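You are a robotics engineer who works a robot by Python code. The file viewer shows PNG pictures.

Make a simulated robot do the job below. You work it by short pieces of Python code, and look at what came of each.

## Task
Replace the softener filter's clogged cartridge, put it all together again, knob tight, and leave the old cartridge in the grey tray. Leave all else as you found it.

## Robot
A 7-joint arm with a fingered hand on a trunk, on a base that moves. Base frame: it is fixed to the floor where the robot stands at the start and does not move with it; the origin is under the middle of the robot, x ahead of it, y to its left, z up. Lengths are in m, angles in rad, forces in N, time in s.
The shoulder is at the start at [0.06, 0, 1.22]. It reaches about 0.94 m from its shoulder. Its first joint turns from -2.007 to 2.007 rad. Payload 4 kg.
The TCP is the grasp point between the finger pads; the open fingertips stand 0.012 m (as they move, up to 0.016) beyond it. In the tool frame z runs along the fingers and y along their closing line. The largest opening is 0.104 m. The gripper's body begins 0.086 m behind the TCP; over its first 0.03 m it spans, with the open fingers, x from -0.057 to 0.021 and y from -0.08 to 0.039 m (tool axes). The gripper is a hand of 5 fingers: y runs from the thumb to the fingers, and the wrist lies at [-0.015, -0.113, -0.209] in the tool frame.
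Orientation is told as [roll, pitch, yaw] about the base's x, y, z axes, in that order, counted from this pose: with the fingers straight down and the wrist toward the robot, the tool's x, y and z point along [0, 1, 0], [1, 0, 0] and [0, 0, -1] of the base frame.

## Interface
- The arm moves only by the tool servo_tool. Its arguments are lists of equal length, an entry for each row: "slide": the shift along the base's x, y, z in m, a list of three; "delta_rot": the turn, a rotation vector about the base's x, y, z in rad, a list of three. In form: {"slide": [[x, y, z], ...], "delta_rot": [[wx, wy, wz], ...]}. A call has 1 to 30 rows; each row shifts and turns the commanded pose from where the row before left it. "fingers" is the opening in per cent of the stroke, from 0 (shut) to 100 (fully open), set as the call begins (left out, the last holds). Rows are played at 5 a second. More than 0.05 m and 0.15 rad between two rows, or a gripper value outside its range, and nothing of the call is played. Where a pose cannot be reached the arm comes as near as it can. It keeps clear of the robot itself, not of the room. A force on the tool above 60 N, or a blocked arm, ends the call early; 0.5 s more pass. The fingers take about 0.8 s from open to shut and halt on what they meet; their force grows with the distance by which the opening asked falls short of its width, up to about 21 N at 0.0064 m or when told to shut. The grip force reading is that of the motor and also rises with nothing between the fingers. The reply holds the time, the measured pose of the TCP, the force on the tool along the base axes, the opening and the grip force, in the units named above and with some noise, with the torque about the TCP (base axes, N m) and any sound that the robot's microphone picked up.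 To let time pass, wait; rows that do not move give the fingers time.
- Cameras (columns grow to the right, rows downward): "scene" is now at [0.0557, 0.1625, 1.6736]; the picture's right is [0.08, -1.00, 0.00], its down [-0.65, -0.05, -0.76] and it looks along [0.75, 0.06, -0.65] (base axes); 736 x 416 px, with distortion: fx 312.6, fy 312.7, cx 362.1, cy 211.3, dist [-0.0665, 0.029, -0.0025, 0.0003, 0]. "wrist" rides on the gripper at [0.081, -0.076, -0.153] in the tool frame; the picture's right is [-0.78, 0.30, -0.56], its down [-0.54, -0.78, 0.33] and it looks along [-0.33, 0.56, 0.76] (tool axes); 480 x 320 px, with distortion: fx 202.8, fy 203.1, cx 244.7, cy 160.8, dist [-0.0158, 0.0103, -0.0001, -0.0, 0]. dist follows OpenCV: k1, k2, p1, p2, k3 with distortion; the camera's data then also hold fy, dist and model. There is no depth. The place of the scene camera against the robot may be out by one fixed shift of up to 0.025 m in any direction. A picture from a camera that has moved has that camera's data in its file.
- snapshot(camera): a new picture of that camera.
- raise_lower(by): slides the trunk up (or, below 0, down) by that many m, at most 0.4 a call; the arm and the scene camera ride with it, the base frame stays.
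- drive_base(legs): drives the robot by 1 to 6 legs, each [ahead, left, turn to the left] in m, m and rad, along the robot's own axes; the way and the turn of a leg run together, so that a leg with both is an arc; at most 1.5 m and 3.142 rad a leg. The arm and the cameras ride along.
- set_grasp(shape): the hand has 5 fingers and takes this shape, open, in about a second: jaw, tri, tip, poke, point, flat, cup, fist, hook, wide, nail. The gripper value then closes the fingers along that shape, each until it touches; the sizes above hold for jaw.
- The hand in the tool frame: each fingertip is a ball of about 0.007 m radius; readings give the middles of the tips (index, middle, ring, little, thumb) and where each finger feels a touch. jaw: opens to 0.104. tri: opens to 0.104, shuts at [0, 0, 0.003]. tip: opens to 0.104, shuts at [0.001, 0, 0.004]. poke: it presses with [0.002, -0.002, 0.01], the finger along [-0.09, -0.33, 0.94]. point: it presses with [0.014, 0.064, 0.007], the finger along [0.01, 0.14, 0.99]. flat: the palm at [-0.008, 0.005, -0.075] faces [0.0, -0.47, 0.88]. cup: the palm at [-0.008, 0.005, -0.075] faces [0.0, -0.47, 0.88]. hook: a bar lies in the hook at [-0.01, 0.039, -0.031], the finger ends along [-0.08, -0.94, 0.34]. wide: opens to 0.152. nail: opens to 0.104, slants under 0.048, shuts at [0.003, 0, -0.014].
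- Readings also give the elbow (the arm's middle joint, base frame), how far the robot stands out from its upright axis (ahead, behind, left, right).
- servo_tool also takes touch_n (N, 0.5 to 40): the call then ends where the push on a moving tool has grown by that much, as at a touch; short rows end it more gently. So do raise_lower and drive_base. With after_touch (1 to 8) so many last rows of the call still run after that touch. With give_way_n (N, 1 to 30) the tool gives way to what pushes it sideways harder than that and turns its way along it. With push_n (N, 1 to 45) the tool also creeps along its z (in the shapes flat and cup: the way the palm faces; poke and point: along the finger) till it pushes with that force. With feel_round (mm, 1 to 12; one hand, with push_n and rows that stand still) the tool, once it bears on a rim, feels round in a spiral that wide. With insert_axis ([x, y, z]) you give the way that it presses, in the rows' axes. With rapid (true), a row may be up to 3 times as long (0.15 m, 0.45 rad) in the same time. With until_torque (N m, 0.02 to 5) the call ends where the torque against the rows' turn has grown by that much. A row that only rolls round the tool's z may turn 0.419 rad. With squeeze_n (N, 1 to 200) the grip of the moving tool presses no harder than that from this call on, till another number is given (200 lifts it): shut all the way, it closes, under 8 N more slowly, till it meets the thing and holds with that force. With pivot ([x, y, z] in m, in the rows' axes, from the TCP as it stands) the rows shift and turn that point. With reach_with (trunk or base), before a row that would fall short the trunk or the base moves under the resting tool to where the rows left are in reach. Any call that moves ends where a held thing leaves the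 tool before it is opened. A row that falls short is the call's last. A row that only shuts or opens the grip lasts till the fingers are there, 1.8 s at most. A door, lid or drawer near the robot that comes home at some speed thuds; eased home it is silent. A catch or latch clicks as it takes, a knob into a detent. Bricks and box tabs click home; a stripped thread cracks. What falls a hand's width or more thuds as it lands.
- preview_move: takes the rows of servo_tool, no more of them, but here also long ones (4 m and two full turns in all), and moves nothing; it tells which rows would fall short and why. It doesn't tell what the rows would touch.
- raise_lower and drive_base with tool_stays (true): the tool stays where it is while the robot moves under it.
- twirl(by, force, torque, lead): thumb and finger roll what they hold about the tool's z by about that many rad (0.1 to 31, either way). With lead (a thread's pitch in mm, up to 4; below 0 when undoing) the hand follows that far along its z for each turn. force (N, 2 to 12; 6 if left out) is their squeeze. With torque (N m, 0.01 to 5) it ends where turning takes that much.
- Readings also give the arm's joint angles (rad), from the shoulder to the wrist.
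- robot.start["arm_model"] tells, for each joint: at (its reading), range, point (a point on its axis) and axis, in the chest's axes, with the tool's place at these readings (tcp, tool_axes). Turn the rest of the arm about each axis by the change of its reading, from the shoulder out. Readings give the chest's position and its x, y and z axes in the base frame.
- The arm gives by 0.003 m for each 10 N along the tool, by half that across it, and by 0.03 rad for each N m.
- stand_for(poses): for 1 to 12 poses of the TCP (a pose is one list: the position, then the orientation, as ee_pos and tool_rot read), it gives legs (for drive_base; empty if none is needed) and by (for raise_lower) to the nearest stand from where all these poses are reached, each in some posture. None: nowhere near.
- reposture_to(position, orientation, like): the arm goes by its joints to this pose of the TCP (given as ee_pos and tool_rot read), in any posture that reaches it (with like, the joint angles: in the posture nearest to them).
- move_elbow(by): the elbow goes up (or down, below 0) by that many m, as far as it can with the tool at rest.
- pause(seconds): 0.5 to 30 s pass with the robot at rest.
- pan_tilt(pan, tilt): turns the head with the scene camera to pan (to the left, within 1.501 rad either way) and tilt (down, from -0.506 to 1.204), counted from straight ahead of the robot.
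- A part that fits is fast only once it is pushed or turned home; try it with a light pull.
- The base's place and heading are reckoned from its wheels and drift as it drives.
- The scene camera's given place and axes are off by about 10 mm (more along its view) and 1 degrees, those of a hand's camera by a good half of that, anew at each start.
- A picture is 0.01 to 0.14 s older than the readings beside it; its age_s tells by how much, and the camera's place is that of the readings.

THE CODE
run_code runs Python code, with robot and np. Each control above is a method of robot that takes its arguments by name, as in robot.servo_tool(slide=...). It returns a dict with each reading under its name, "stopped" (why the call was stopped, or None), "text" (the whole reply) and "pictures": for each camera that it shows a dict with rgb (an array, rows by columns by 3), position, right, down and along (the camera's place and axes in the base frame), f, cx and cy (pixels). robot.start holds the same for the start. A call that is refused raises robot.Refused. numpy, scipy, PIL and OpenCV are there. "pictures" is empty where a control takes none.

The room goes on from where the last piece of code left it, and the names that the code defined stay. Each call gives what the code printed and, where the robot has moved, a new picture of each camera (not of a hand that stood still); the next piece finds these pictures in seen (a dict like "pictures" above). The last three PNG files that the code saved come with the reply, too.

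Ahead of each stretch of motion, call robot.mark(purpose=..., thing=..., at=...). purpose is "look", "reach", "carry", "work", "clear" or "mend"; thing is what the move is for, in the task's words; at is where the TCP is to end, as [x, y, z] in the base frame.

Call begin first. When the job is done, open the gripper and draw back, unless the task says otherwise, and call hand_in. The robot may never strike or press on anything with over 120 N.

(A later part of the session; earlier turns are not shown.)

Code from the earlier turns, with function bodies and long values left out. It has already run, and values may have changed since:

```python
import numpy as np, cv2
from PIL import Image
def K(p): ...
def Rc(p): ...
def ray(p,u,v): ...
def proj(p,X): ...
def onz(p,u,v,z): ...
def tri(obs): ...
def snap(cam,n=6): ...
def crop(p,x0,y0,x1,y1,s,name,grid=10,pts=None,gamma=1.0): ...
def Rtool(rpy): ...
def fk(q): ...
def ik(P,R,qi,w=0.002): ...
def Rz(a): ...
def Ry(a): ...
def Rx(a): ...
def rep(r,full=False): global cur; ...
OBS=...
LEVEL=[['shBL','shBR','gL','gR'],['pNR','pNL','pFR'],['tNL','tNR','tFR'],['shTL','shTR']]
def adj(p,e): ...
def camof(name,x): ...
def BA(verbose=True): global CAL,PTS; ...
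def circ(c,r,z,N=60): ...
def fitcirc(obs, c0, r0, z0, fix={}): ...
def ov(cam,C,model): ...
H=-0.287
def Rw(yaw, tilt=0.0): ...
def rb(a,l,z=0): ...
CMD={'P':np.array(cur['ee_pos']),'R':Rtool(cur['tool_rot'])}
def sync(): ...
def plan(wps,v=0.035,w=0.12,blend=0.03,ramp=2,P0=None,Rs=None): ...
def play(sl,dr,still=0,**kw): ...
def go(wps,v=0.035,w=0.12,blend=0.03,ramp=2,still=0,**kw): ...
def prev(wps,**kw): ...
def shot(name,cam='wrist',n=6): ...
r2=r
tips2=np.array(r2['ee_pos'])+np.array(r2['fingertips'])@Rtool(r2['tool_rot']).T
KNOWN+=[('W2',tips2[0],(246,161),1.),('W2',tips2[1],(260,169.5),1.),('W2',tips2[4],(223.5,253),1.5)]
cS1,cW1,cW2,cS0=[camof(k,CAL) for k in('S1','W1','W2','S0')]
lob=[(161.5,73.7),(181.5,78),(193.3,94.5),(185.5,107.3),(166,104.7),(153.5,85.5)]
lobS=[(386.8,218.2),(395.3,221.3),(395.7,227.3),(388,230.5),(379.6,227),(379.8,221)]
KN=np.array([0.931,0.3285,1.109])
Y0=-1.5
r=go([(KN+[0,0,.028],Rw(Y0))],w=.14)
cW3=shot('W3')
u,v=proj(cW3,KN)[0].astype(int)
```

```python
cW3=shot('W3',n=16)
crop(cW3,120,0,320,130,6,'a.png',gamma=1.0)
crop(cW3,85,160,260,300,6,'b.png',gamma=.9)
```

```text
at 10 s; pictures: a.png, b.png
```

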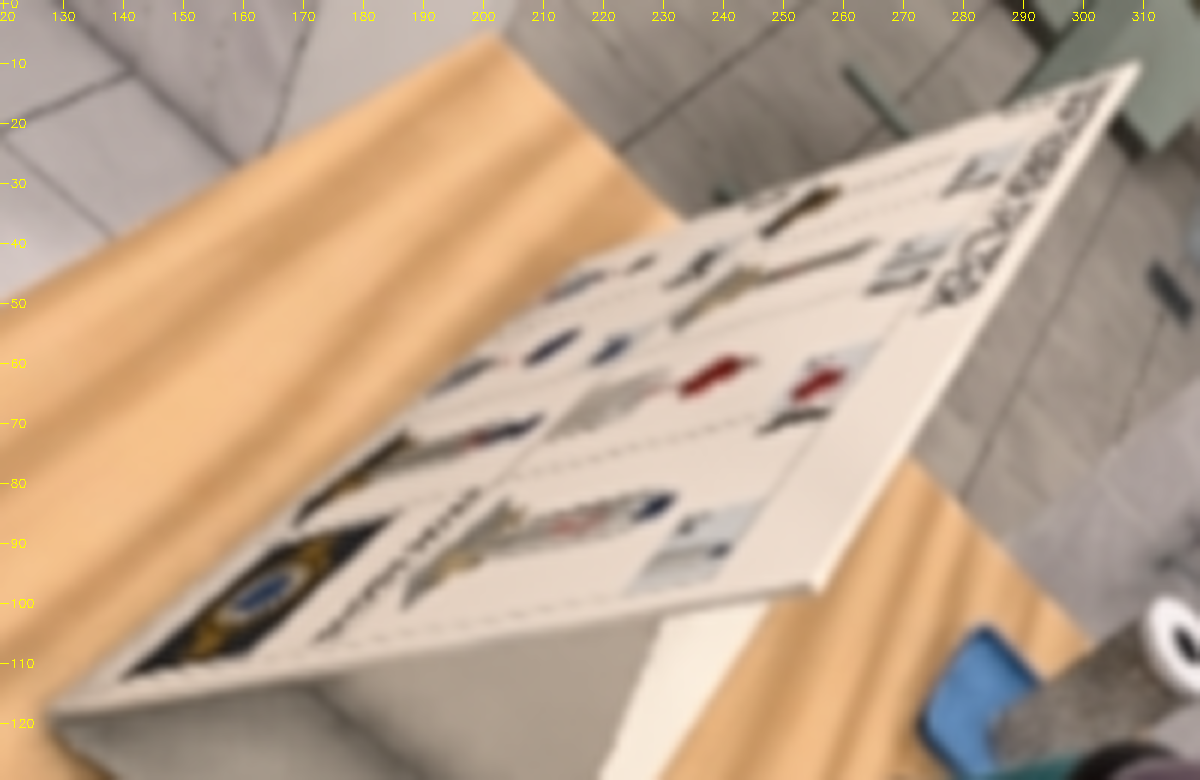

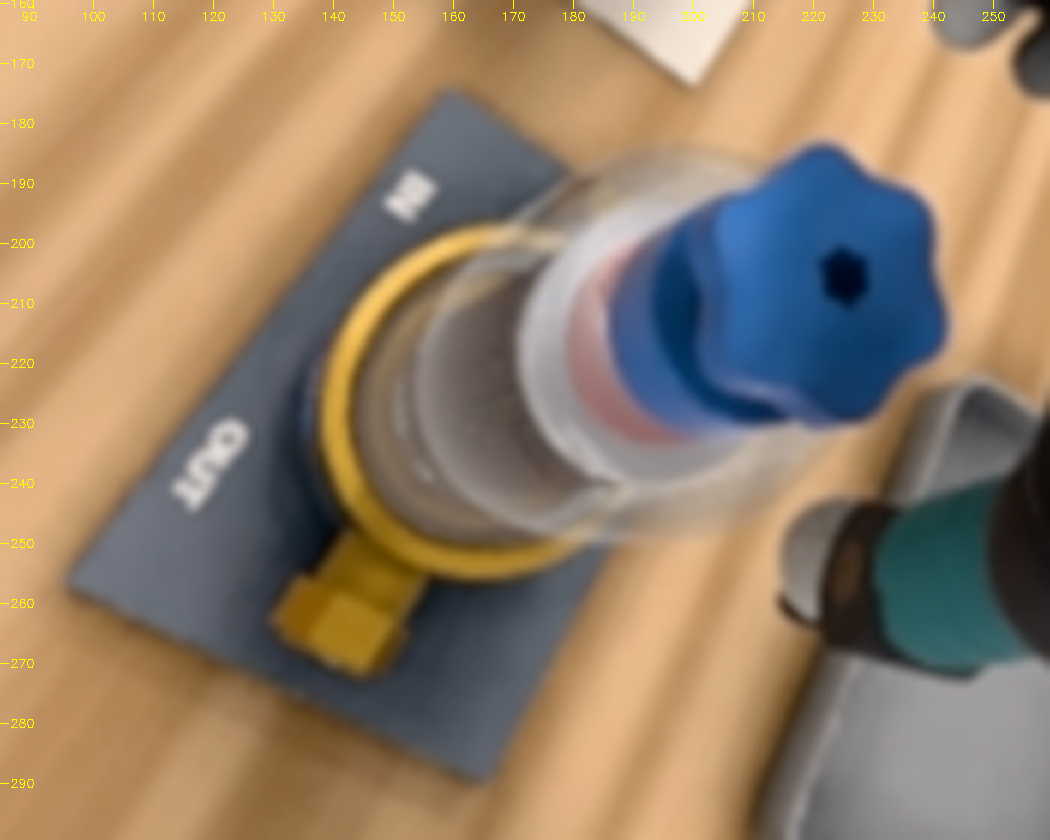

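```python
for k,uv in dict(knob=(225.3,205.7),pFL=(95.7,257),pNL=(165.5,289.8),pFR=(159.3,174),shBL=(200,174.2),shTL=(256,97.3),shTR=(309.3,10.2),tFR=(202,5.3)).items(): OBS[k]['W3']=uv
BA()
cS1,cW1,cW2,cS0,cW3=[camof(k,CAL) for k in('S1','W1','W2','S0','W3')]
TL,TR=PTS['shTL'],PTS['shTR'];BLf=onz(cW3,127.5,118,0.864);print(BLf,np.linalg.norm(BLf-TL),np.linalg.norm(TL-TR))
def rect(cam,s=2500):
    ex=TL-TR;ey=BLf-TL;w=int(np.linalg.norm(ex)*s);hh=int(np.linalg.norm(ey)*s)
    a,b=np.meshgrid(np.linspace(-.02,1.02,w),np.linspace(-.02,1.02,hh))
    X=TR+a[...,None]*ex+b[...,None]*ey;uv=proj(cam,X.reshape(-1,3)).reshape(hh,w,2).astype(np.float32)
    return cv2.remap(cam['rgb'],uv[...,0],uv[...,1],cv2.INTER_CUBIC)
im=rect(cW3);Image.fromarray(im).save('a.png')
```

```text
cal [ 0.0065  0.0027 -0.0129 -0.0081 -0.0035  0.0097  0.0011 -0.0012  0.0048  0.0052  0.0068  0.0041  0.0021  0.0014 -0.0002] 
sd  [0.0033 0.0033 0.0023 0.0035 0.0032 0.0028 0.0007 0.0008 0.0013 0.0026 0.0025 0.0021 0.0014 0.0029 0.0032] cost 23.314796552359986
shTL [0.9206 0.1823 1.1232] [0.0007 0.0007 0.0012] {'S0': (-0.3, -0.4), 'S1': (1.0, -0.2), 'W1': (-0.3, 0.2), 'W3': (-0.1, -0.0)}
shTR [ 0.7935 -0.2108  1.1232] [0.0015 0.0016 0.0016] {'S0': (0.0, 0.1), 'S1': (-0.0, -0.3), 'W3': (0.0, 0.2)}
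shBL [0.8838 0.1974 0.8634] [0.0008 0.0008 0.0018] {'S0': (-0.4, 0.1), 'S1': (0.6, -0.4), 'W1': (-0.2, -0.3), 'W2': (0.1, 0.0), 'W3': (0.2, -0.0)}
shBR [ 0.7549 -0.1991  0.8643] [0.0016 0.0016 0.0019] {'S0': (0.1, 0.1), 'W0': (0.2, -0.0), 'W1': (-0.2, 0.1), 'W2': (-0.2, -0.0)}
gL [0.8676 0.1146 0.864 ] [0.0012 0.001  0.002 ] {'S0': (0.1, 0.0), 'S1': (0.0, 0.2), 'W1': (-0.2, -0.0), 'W2': (0.2, -0.1)}
gR [ 0.7913 -0.1234  0.8643] [0.0018 0.0018 0.0021] {'S0': (-0.2, -0.0), 'S1': (-0.0, -0.3), 'W0': (0.7, 0.3), 'W1': (-1.2, 0.2)}
pNR [0.8479 0.2671 0.8666] [0.001  0.0009 0.0018] {'S0': (0.0, 0.4), 'S1': (0.1, 0.1), 'W1': (-0.1, -0.4), 'W2': (0.2, 0.0)}
pNL [0.8969 0.427  0.8668] [0.0008 0.001  0.0018] {'S0': (0.0, 0.2), 'S1': (0.2, 0.1), 'W2': (-0.1, -0.1), 'W3': (-0.0, -0.0)}
pFR [0.9682 0.2297 0.8665] [0.001  0.0009 0.0018] {'S0': (0.1, 0.3), 'S1': (-0.1, -0.0), 'W1': (0.2, -0.1), 'W2': (0.2, -0.6), 'W3': (0.3, 0.5)}
knob [0.9318 0.3276 1.1087] [0.0006 0.0006 0.001 ] {'S0': (-0.1, -0.1), 'S1': (-0.0, 0.0), 'W2': (-0.3, 0.0), 'W3': (0.0, -0.3)}
cart [ 0.5977 -0.1038  0.9882] [0.0019 0.0018 0.0026] {'S0': (-0.6, 0.7), 'S1': (0.1, 0.0), 'W0': (0.4, -0.2)}
tNL [0.7014 0.5638 0.8593] [0.0023 0.0022 0.0031] {'S0': (-0.4, -0.5), 'S1': (0.3, 0.1)}
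tNR [ 0.4563 -0.2275  0.8598] [0.0021 0.0027 0.0031] {'S0': (-0.9, 0.4), 'W0': (0.6, 0.0)}
tFR [ 1.0194 -0.3995  0.8597] [0.0022 0.0027 0.0029] {'S0': (-0.1, 0.1), 'W0': (0.5, -0.0), 'W3': (-0.1, 0.2)}
pFL [1.0179 0.3901 0.8668] [0.001  0.0009 0.0019] {'W2': (-0.3, 0.2), 'S1': (0.1, -0.1), 'W3': (-0.1, -0.2)}
tFL [1.269  0.39   0.8595] [0.0035 0.0016 0.0032] {'W2': (-0.3, 0.1), 'S1': (0.4, -0.5)}
S1 [-0.6 -0.2]
S1 [ 0.4 -0.3]
S1 [-0.5  0. ]
W1 [ 0.  -0.6]
W1 [ 0.7 -0.1]
W1 [0.3 0.2]
W1 [ 0.8 -0.7]
W2 [0.2 1.7]
W2 [-0.9  1.5]
W2 [-0.3  2.5]
[1.0641 0.1338 0.864 ] 0.3002397643627649 0.4131126119112832
at 10 s; pictures: a.png
```

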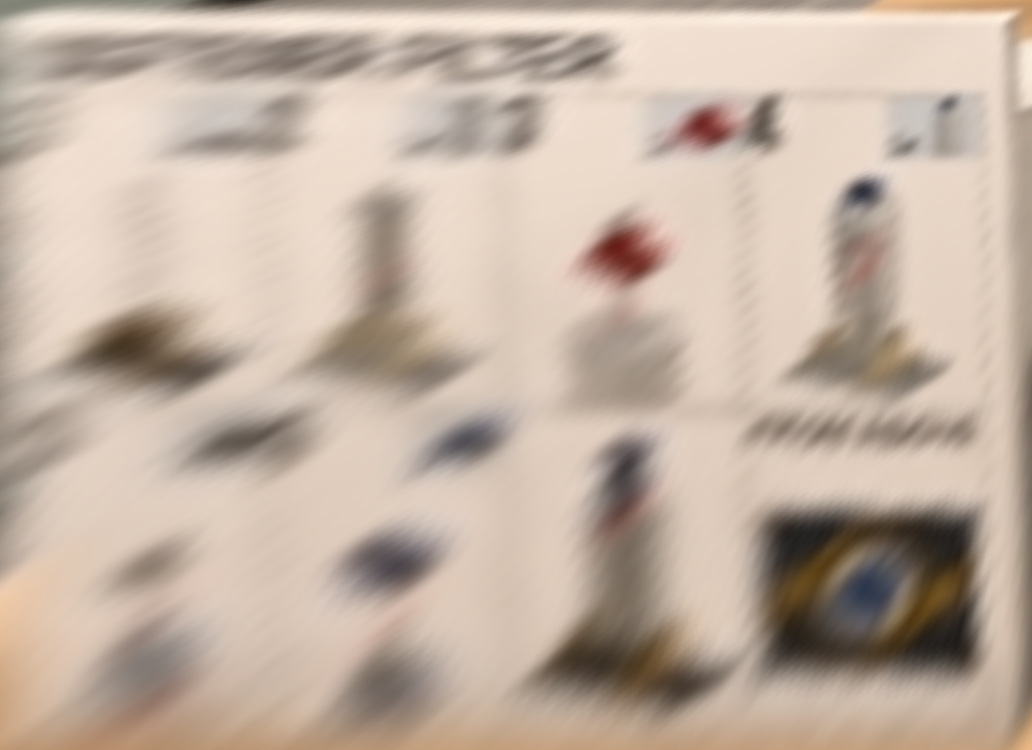

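```python
KN=np.array([0.932,0.3278,1.1087])
G=np.r_[KN[:2],1.105]
r=go([(G+(CMD['P']-np.array(cur['ee_pos']))*[1,1,0]*.5,Rw(Y0))],v=.015,ramp=1,fingers=58)
r=play(np.zeros((0,3)),np.zeros((0,3)),still=5,fingers=0)
print(r['text'])
cW=shot('W4');crop(cW,180,130,310,270,7,'a.png',gamma=.7)
```

```text
t 11.5 pos [0.9312, 0.3289, 1.1055] rot [-0.005, -0.002, -1.782] F [1.2, 0.0, 0.1] T [-0.04, 0.0, -0.02] open 0.0598 grip 0.0 stopped None ["joints allow a turn about the tool's z of: [0.524, -3.84]"]
t 13.7 pos [0.9309, 0.3284, 1.1053] rot [-0.005, -0.004, -1.782] F [-0.6, -1.2, -0.3] T [-0.02, 0.06, 0.04] open 0.0361 grip 18.0 stopped None ['mean force: [-0.63, -0.74, 0.0]', 'touch: [[0.0079, 0.0217, 0.0045], [-0.0079, 0.0211, 0.0038], -, -, [0.0006, -0.0215, 0.0025]]', "joints allow a turn about the tool's z of: [0.524, -3.84]"]
clock: 13.7
ee_pos: [0.9309, 0.3284, 1.1053]
tool_rot: [-0.005, -0.004, -1.782]
wrist_force: [-0.6, -1.2, -0.3]
mean force: [-0.63, -0.74, 0.0]
torque: [-0.02, 0.06, 0.04]
opening: 0.0361
grip_force: 18.0
shape: tri
fingertips: [[0.0094, 0.0263, 0.0042], [-0.009, 0.0261, 0.0044], [-0.0244, -0.0071, -0.0641], [-0.0359, -0.007, -0.0685], [0.0002, -0.0265, 0.0027]]
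touch: [[0.0079, 0.0217, 0.0045], [-0.0079, 0.0211, 0.0038], -, -, [0.0006, -0.0215, 0.0025]]
joint angles: [-0.642, 0.997, -0.508, 0.939, -0.208, 1.442, 1.852]
elbow: [0.6029, 0.4633, 1.4105]
joints allow a turn about the tool's z of: [0.524, -3.84]
trunk travel left (down, up): [-0.8, 0.19]
robot x, y, heading: [0.2744, 0.3796, -0.287]
stands out: [0.679, 0.276, 0.315, 0.276]
chest position: [0.2714, 0.3779, 1.2203]
chest axes: [[0.9594, -0.2821, -0.0019], [0.2821, 0.9594, -0.0014], [0.0022, 0.0009, 1.0]]
head pan, tilt: [0.082, 0.712]
at 14 s; pictures: scene, wrist, a.png
```

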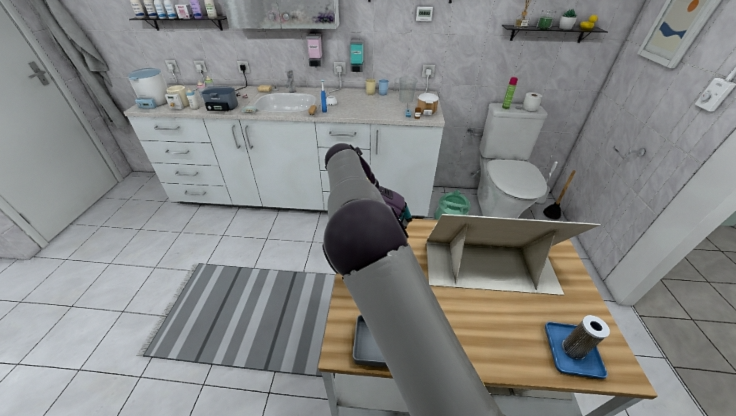

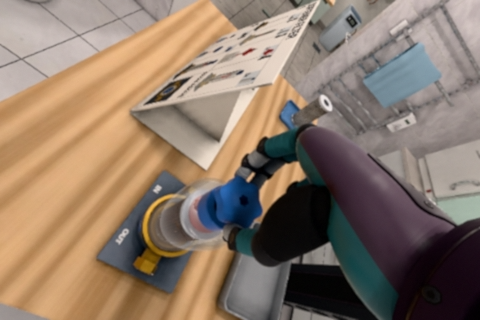

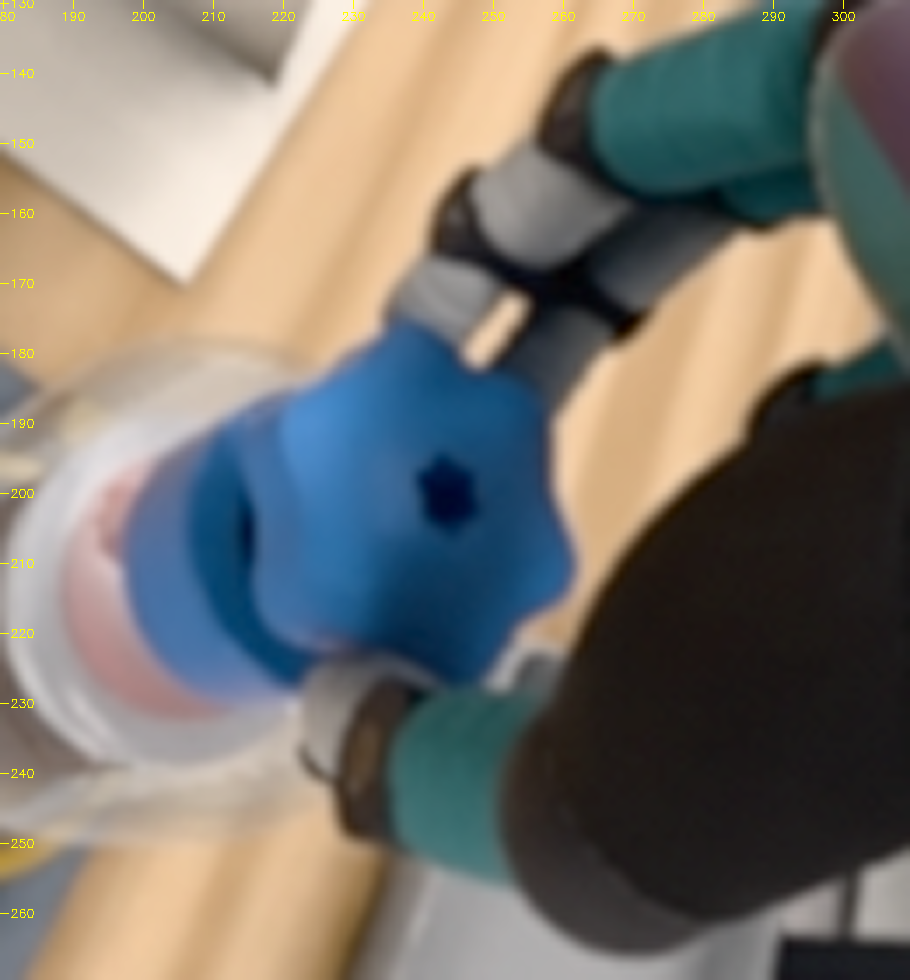

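```python
robot.mark(purpose='work',thing='knob',at=[0.932,0.328,1.106])
G=CMD['P'].copy()
r=go([(G+[0,0,.0003],Rw(Y0+1.047))],w=.12,ramp=2,until_torque=1.5)
cW=shot('W5');crop(cW,180,130,310,270,7,'a.png',gamma=.7)
```

```text
t 16.4 pos [0.9313, 0.3256, 1.1044] rot [-0.002, -0.001, -0.737] F [-2.0, -2.7, 1.6] T [-0.01, 0.0, 0.02] open 0.0351 grip 20.8 stopped None ['touch: [[0.0081, 0.0223, 0.0036], [-0.0091, 0.0213, 0.004], -, -, [0.0009, -0.0221, 0.0034]]', "joints allow a turn about the tool's z of: [1.571, -2.793]"]
at 16 s; pictures: scene, wrist, a.png
```

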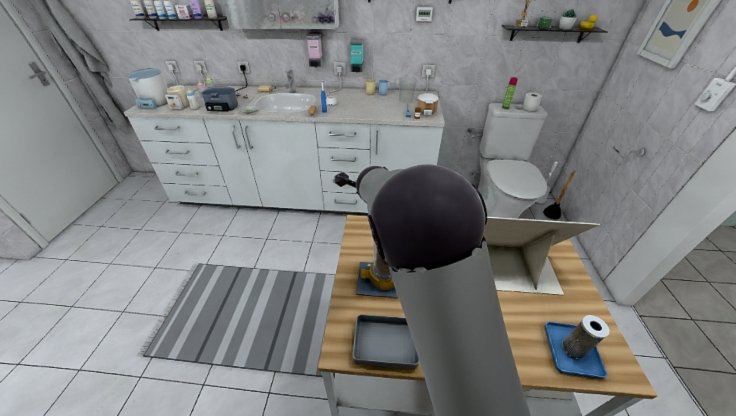

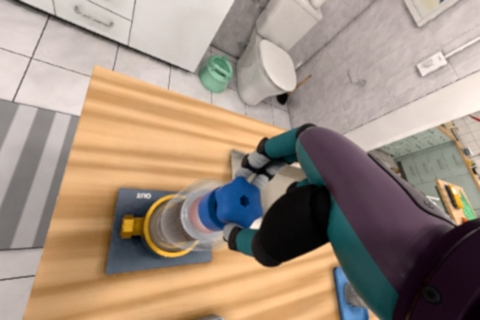

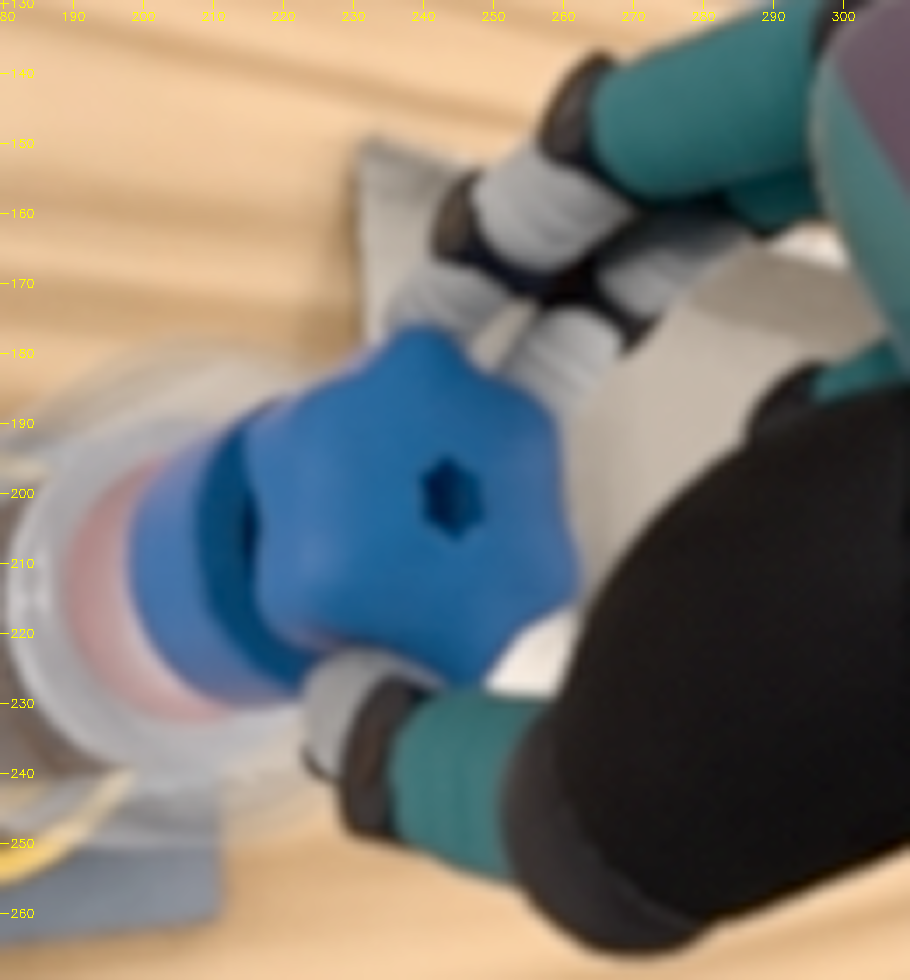

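```python
Y1=Y0+np.pi
def turn(a,dz,w=.2,ramp=2,still=0,dxy=(0,0),**kw):
    N=int(np.ceil(abs(a)/w+ramp));sp=np.array([min(1,(i+1)/(ramp+1),(N-i)/(ramp+1)) for i in range(N)]);sp/=sp.sum()
    ax=-CMD['R'][:,2]
    return play(sp[:,None]*np.array([dxy[0],dxy[1],dz]),sp[:,None]*a*ax,still=still,**kw)
r=turn(2.094,.0012,still=2)
print(r['joint angles'],r['elbow'])
cW=shot('W6');crop(cW,180,130,310,270,7,'a.png',gamma=.7)
cS=shot('S6','scene');crop(cS,350,200,425,305,9,'b.png',gamma=.7)
```

```text
t 19.5 pos [0.933, 0.3263, 1.1058] rot [-0.011, -0.006, 1.36] F [5.6, -1.2, -0.4] T [-0.02, 0.01, -0.05] open 0.0345 grip 20.8 stopped None ['mean force: [5.08, -1.76, -0.59]', 'touch: [[0.008, 0.0211, 0.0036], [-0.0079, 0.0207, 0.0038], -, -, [0.0002, -0.0228, 0.0028]]', "joints allow a turn about the tool's z of: [3.665, -0.698]"]
[0.405, 1.159, 1.108, 0.988, -0.337, 1.239, -1.351] [0.5733, 0.1563, 1.3565]
at 20 s; pictures: scene, wrist, a.png, b.png
```

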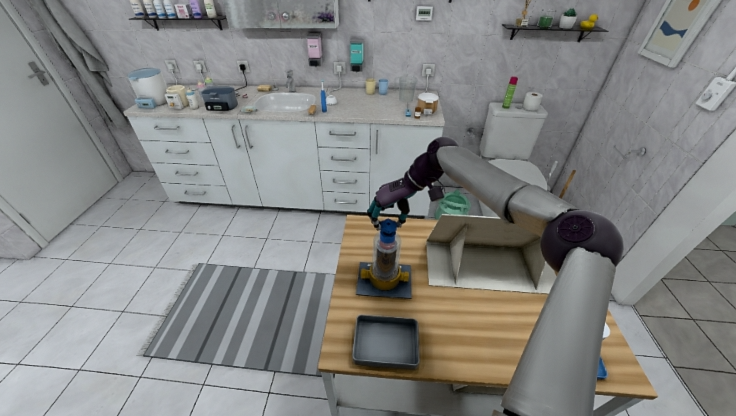

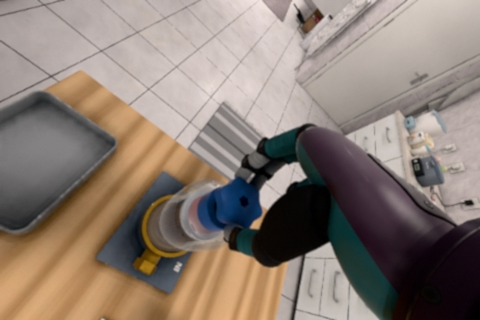

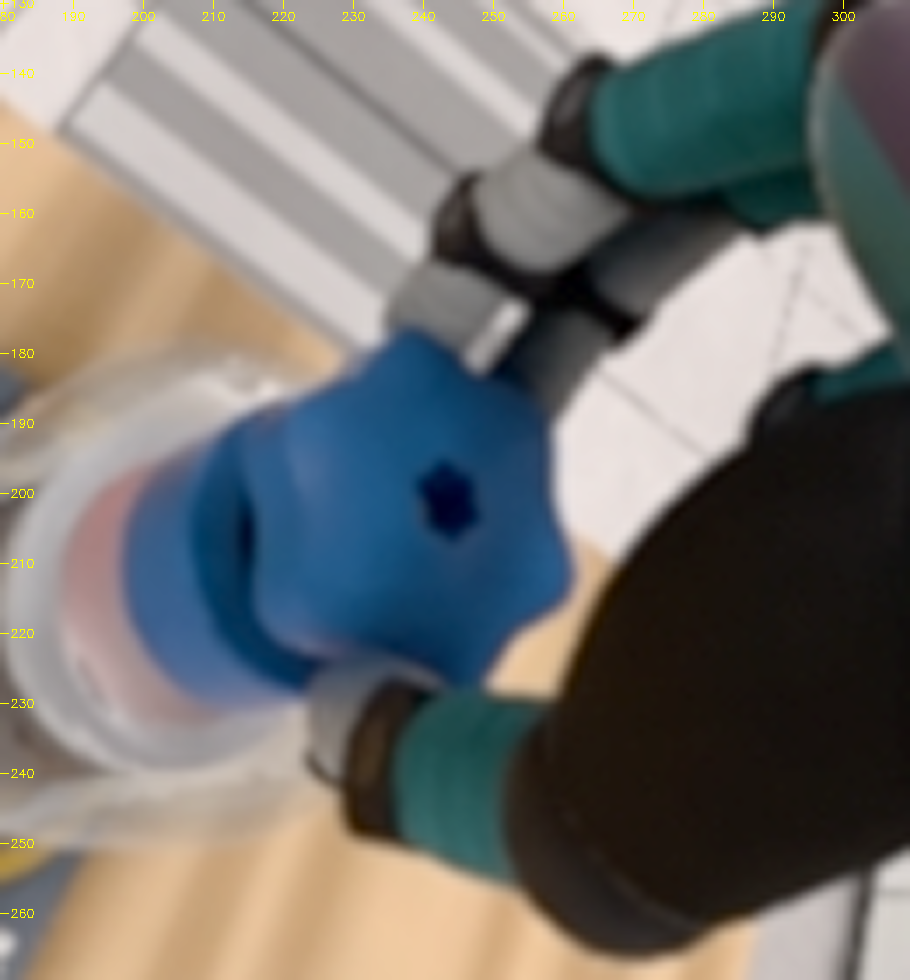

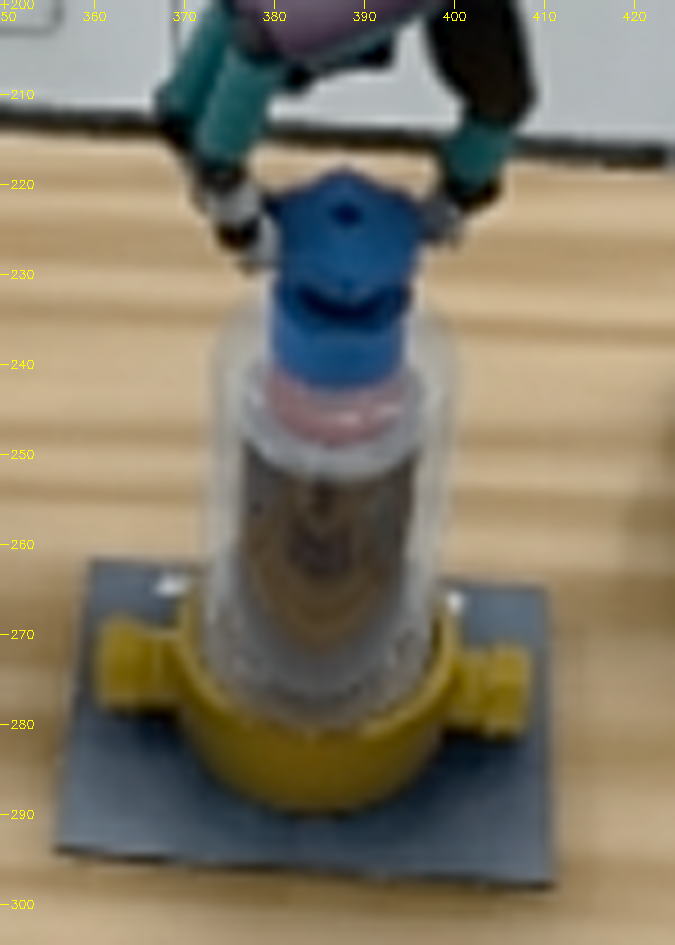

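```python
def mf(r):
    return np.array(r.get('mean force',r['wrist_force']))
Z=np.zeros((0,3))
r=play(np.array([[0.0007,0,.002]]),np.zeros((1,3)),still=4)
print(mf(r))
```

```text
t 20.6 pos [0.9332, 0.3265, 1.106] rot [-0.007, -0.004, 1.364] F [3.2, -1.8, -3.9] T [-0.04, 0.01, 0.05] open 0.0343 grip 21.0 stopped None ['mean force: [3.05, -1.46, -3.58]', 'touch: [[0.0066, 0.0205, 0.0042], [-0.0089, 0.0211, 0.0039], -, -, [0.0008, -0.0227, 0.0033]]', "joints allow a turn about the tool's z of: [3.665, -0.698]"]
[ 3.05 -1.46 -3.58]
at 21 s; pictures: scene, wrist
```

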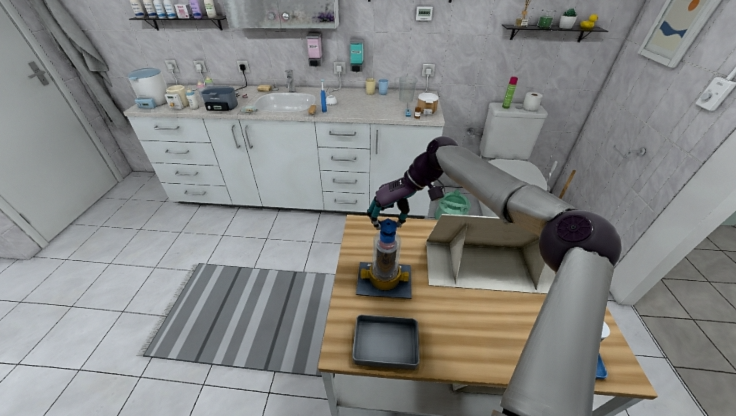

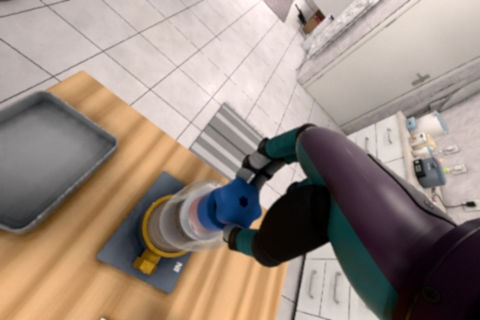

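```python
def prof(a,w,ramp=2):
    N=int(np.ceil(abs(a)/w+ramp));sp=np.array([min(1,(i+1)/(ramp+1),(N-i)/(ramp+1)) for i in range(N)]);return sp/sp.sum()
def swing(P,yaw,cur_yaw,w=.3,pre=1,**kw):
    a=yaw-cur_yaw;sp=prof(a,w);ax=-CMD['R'][:,2]
    sl=np.vstack([np.zeros((pre,3)),sp[:,None]*(P-CMD['P'])]);dr=np.vstack([np.zeros((pre,3)),sp[:,None]*a*ax])
    return play(sl,dr,**kw)
def shut(**kw): return play(Z,Z,still=1,fingers=0,**kw)
nst=1;rise=0.0007
def undo():
    global nst
    swing(G+[0,0,rise*nst],Y0,Y1,fingers=62)
    r=shut()
    r=turn(np.pi,.0036,w=.25,dxy=(.001,0),still=3);nst+=1
    return r
r=undo()
cW=shot('W7');crop(cW,180,130,310,270,7,'a.png',gamma=.7)
cS=shot('S7','scene');crop(cS,350,200,425,305,9,'b.png',gamma=.7)
```

```text
t 25.6 pos [0.9314, 0.3266, 1.1057] rot [-0.001, -0.002, -1.783] F [0.4, -0.4, 0.1] T [-0.01, -0.01, 0.0] open 0.0671 grip 0.0 stopped None ["joints allow a turn about the tool's z of: [0.524, -3.84]"]
t 27.9 pos [0.9315, 0.3278, 1.1051] rot [-0.004, -0.004, -1.78] F [-0.3, -1.3, -0.4] T [-0.01, -0.04, 0.03] open 0.0359 grip 20.8 stopped None ['mean force: [-0.29, -0.68, 0.19]', 'touch: [[0.0079, 0.0223, 0.0044], [-0.0074, 0.0217, 0.0038], -, -, [0.0008, -0.0213, 0.0033]]', "joints allow a turn about the tool's z of: [0.524, -3.84]"]
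t 31.7 pos [0.9342, 0.326, 1.1058] rot [-0.004, -0.002, 1.357] F [4.6, -0.7, -6.3] T [0.0, -0.03, -0.03] open 0.035 grip 20.8 stopped None ['mean force: [3.1, -1.07, -6.44]', 'touch: [[0.0083, 0.0221, 0.0036], [-0.0088, 0.0216, 0.0041], -, -, [0.0002, -0.0221, 0.0031]]', "joints allow a turn about the tool's z of: [3.665, -0.698]"]
at 32 s; pictures: scene, wrist, a.png, b.png
```

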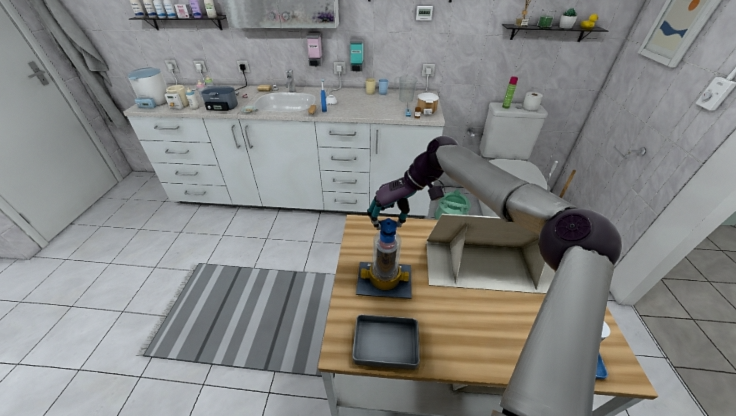

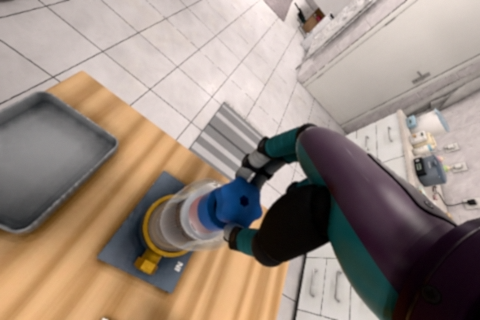

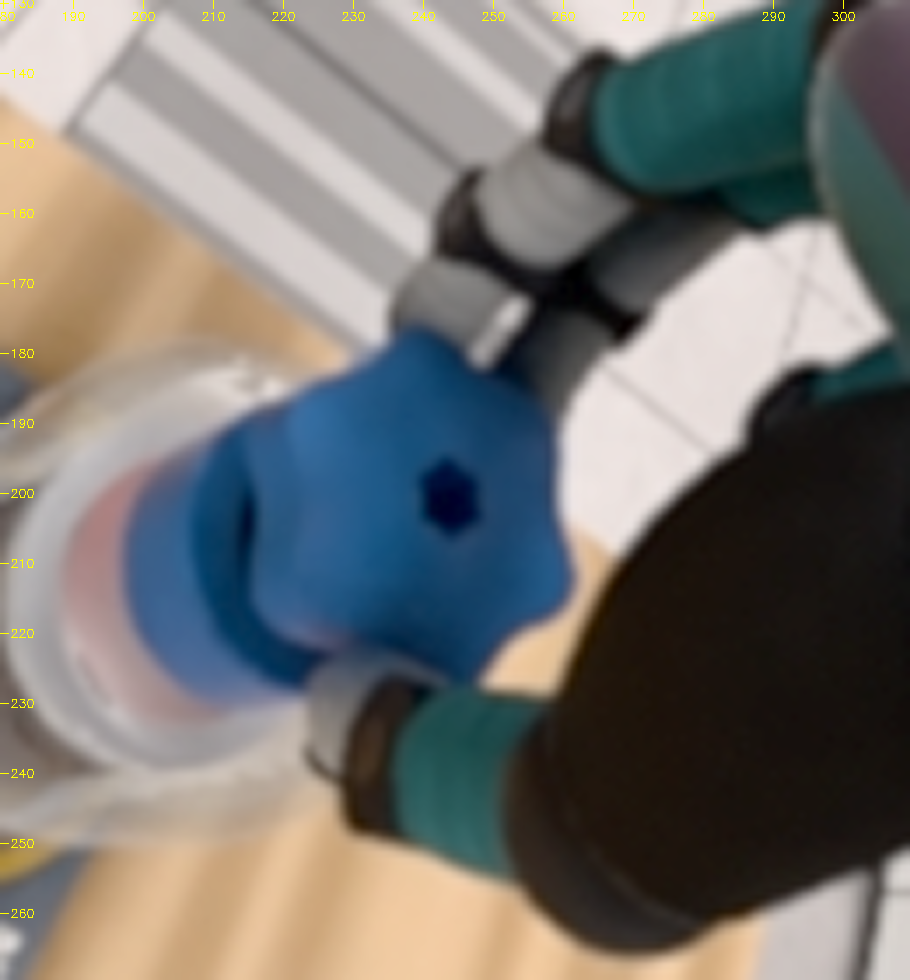

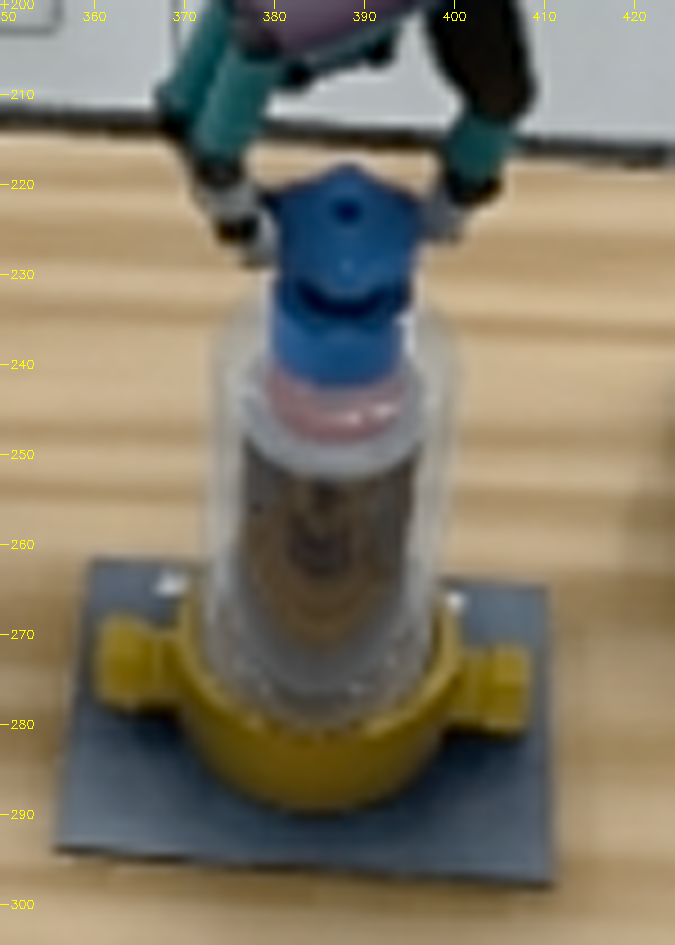

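```python
rise=0.00063
def undo():
    global nst
    swing(G+[0,0.0005,rise*nst],Y0,Y1,fingers=58)
    r=shut()
    r=turn(np.pi,.003,w=.25,dxy=(.0012,-.0005),still=3);nst+=1
    return r
for i in range(3):
    r=undo()
    if r['stopped'] or mf(r)[2]>-1.8: break
print(nst)
cW=shot('W8');crop(cW,180,130,310,270,7,'a.png',gamma=.7)
cS=shot('S8','scene');crop(cS,350,200,425,305,9,'b.png',gamma=.7)
```

```text
t 37.3 pos [0.93, 0.3275, 1.1065] rot [0.002, -0.003, -1.784] F [0.1, 0.9, -0.9] T [-0.02, 0.0, -0.02] open 0.0606 grip 0.2 stopped None ["joints allow a turn about the tool's z of: [0.524, -3.84]"]
t 39.1 pos [0.9309, 0.327, 1.1045] rot [0.001, -0.002, -1.782] F [-1.4, -0.9, 0.0] T [-0.02, -0.02, 0.04] open 0.0353 grip 20.6 stopped None ['mean force: [-0.28, -0.75, 0.12]', 'touch: [[0.0078, 0.0222, 0.0034], [-0.0074, 0.0198, 0.0041], -, -, [0.0015, -0.0225, 0.0033]]', "joints allow a turn about the tool's z of: [0.524, -3.84]"]
t 42.9 pos [0.9337, 0.3276, 1.1072] rot [-0.005, -0.003, 1.359] F [4.4, -1.5, -5.4] T [-0.05, -0.02, -0.06] open 0.0342 grip 20.9 stopped None ['mean force: [3.7, -1.25, -5.69]', 'touch: [[0.008, 0.021, 0.004], [-0.0084, 0.0197, 0.0046], -, -, [0.0007, -0.0236, 0.0032]]', "joints allow a turn about the tool's z of: [3.665, -0.698]"]
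t 47.6 pos [0.9313, 0.3272, 1.1062] rot [-0.003, -0.004, -1.786] F [0.9, -0.1, -0.2] T [-0.01, 0.01, 0.0] open 0.061 grip 0.1 stopped None ["joints allow a turn about the tool's z of: [0.524, -3.84]"]
t 49.5 pos [0.931, 0.3267, 1.1062] rot [-0.002, -0.002, -1.783] F [-0.1, -1.9, -0.2] T [-0.05, 0.03, 0.03] open 0.0339 grip 21.2 stopped None ['mean force: [-0.1, -1.04, 0.04]', 'touch: [[0.0085, 0.0203, 0.004], [-0.0072, 0.0201, 0.0035], -, -, [0.0004, -0.0227, 0.0032]]', "joints allow a turn about the tool's z of: [0.524, -3.84]"]
t 53.2 pos [0.9341, 0.3269, 1.1076] rot [-0.003, -0.003, 1.363] F [5.7, -0.1, -5.6] T [0.02, 0.0, -0.06] open 0.0322 grip 21.2 stopped None ['mean force: [4.17, -0.42, -4.75]', 'touch: [[0.0084, 0.0206, 0.0036], [-0.0072, 0.0197, 0.0042], -, -, [0.0005, -0.023, 0.002]]', "joints allow a turn about the tool's z of: [3.665, -0.698]"]
t 57.9 pos [0.9321, 0.3277, 1.1075] rot [-0.001, -0.005, -1.778] F [0.5, 0.6, -0.9] T [0.02, -0.01, 0.01] open 0.0604 grip 0.0 stopped None ["joints allow a turn about the tool's z of: [0.524, -3.84]"]
t 59.7 pos [0.9317, 0.3275, 1.1073] rot [-0.003, -0.004, -1.776] F [-1.2, -0.7, -0.3] T [-0.01, 0.02, 0.0] open 0.0352 grip 21.2 stopped None ['mean force: [-0.25, -0.5, 0.07]', 'touch: [[0.0083, 0.0221, 0.0043], [-0.0062, 0.0211, 0.0035], -, -, [0.0012, -0.0224, 0.0027]]', "joints allow a turn about the tool's z of: [0.524, -3.84]"]
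t 63.5 pos [0.933, 0.3264, 1.1065] rot [-0.002, 0.001, 1.363] F [4.3, -0.9, -2.8] T [0.02, -0.03, -0.02] open 0.0337 grip 21.1 stopped None ['mean force: [2.9, -1.2, -3.78]', 'touch: [[0.0083, 0.021, 0.0038], [-0.0065, 0.0201, 0.0036], -, -, [0.0007, -0.022, 0.0035]]', "joints allow a turn about the tool's z of: [3.665, -0.698]"]
5
at 63 s; pictures: scene, wrist, a.png, b.png
```

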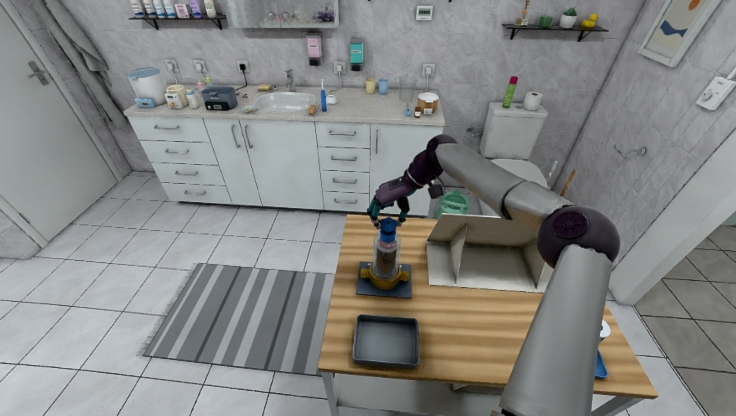

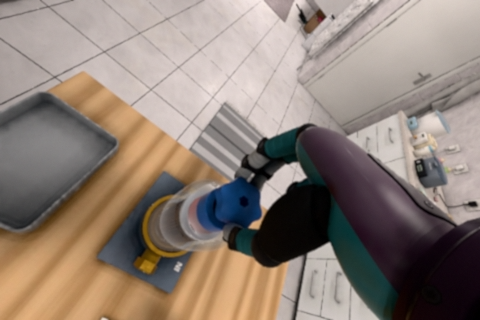

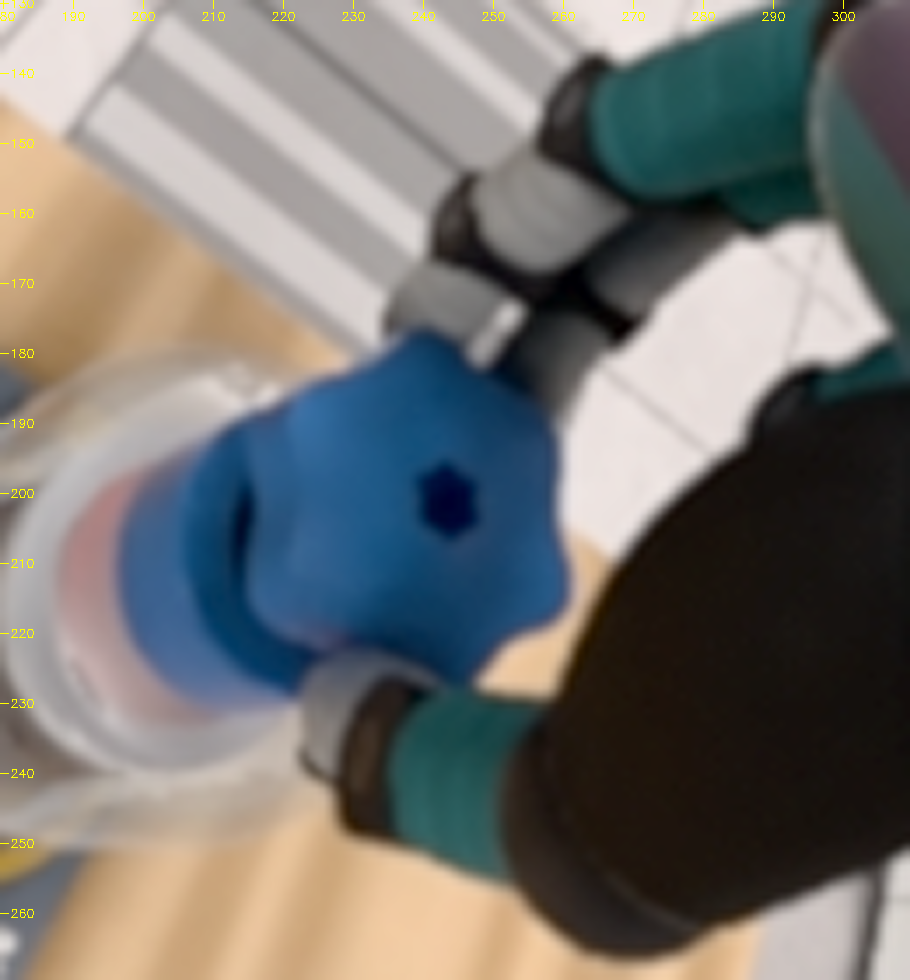

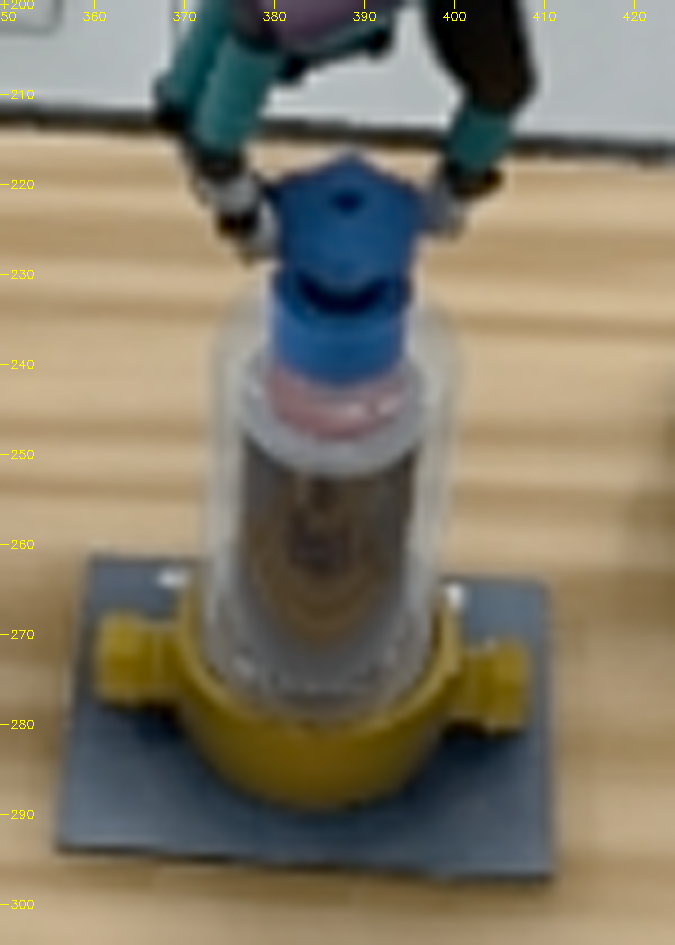

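```python
for i in range(3):
    r=undo()
    if r['stopped'] or mf(r)[2]>-1.8: break
print(nst,r['chest position'])
cW=shot('W9');crop(cW,180,130,310,270,7,'a.png',gamma=.7)
cS=shot('S9','scene');crop(cS,350,200,425,305,9,'b.png',gamma=.7)
```

```text
t 68.0 pos [0.932, 0.3281, 1.1068] rot [-0.002, -0.001, -1.778] F [-0.4, 0.6, 0.6] T [-0.01, 0.01, -0.02] open 0.061 grip 0.1 stopped None ["joints allow a turn about the tool's z of: [0.524, -3.84]"]
t 69.9 pos [0.9318, 0.3266, 1.1052] rot [-0.006, 0.0, -1.773] F [-0.9, -2.2, 1.0] T [-0.04, 0.02, 0.06] open 0.036 grip 21.2 stopped None ['mean force: [-0.38, -0.97, 0.1]', 'touch: [[0.0078, 0.0221, 0.0039], [-0.0084, 0.0206, 0.0037], -, -, [0.0001, -0.0226, 0.0036]]', "joints allow a turn about the tool's z of: [0.524, -3.84]"]
t 73.6 pos [0.933, 0.3269, 1.1078] rot [0.001, -0.003, 1.367] F [0.2, -0.8, -3.4] T [0.01, -0.02, -0.08] open 0.0352 grip 20.7 stopped None ['mean force: [-0.42, -0.58, -3.83]', 'touch: [[0.0084, 0.0216, 0.0041], [-0.0091, 0.02, 0.0042], -, -, [0.0002, -0.0223, 0.0025]]', "joints allow a turn about the tool's z of: [3.665, -0.698]"]
t 77.8 pos [0.9319, 0.3271, 1.1085] rot [-0.004, -0.003, -1.781] F [0.9, 0.5, 0.4] T [0.05, -0.03, -0.02] open 0.0605 grip 0.0 stopped None ["joints allow a turn about the tool's z of: [0.524, -3.84]"]
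t 79.7 pos [0.9317, 0.3266, 1.1083] rot [-0.006, -0.005, -1.778] F [-0.9, -1.7, 0.8] T [0.0, -0.01, 0.03] open 0.0355 grip 21.0 stopped None ['mean force: [-0.33, -1.05, 0.09]', 'touch: [[0.0081, 0.0219, 0.0041], [-0.0079, 0.0217, 0.0038], -, -, [0.0012, -0.0222, 0.0027]]', "joints allow a turn about the tool's z of: [0.524, -3.84]"]
t 83.4 pos [0.9338, 0.3265, 1.1092] rot [-0.001, -0.005, 1.366] F [1.0, -1.4, -3.2] T [-0.04, 0.01, -0.06] open 0.0344 grip 21.2 stopped None ['mean force: [0.18, 0.21, -3.58]', 'touch: [[0.0077, 0.0215, 0.0038], [-0.007, 0.0195, 0.0032], -, -, [0.0014, -0.0233, 0.0034]]', "joints allow a turn about the tool's z of: [3.665, -0.698]"]
t 87.6 pos [0.9315, 0.3279, 1.1072] rot [-0.001, -0.003, -1.776] F [0.4, 0.8, 0.0] T [0.01, 0.01, -0.01] open 0.0604 grip 0.1 stopped None ["joints allow a turn about the tool's z of: [0.524, -3.84]"]
t 89.5 pos [0.934, 0.327, 1.1077] rot [-0.002, -0.003, -1.775] F [-0.2, -2.4, 0.3] T [-0.04, 0.01, -0.01] open 0.0348 grip 21.3 stopped None ['mean force: [-0.18, -1.09, -0.09]', 'touch: [[0.0086, 0.0216, 0.0043], [-0.0073, 0.0227, 0.0046], -, -, [-0.0003, -0.0215, 0.0026]]', "joints allow a turn about the tool's z of: [0.524, -3.84]"]
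t 93.2 pos [0.9331, 0.3267, 1.1095] rot [0.0, -0.002, 1.368] F [-1.7, 0.2, -4.4] T [-0.01, 0.01, -0.04] open 0.0333 grip 21.5 stopped None ['mean force: [-1.26, -0.43, -4.04]', 'touch: [[0.0077, 0.0221, 0.0033], [-0.0065, 0.021, 0.0039], -, -, [0.0011, -0.0221, 0.0035]]', "joints allow a turn about the tool's z of: [3.665, -0.698]"]
8 [0.2723, 0.3774, 1.216]
at 93 s; pictures: scene, wrist, a.png, b.png
```

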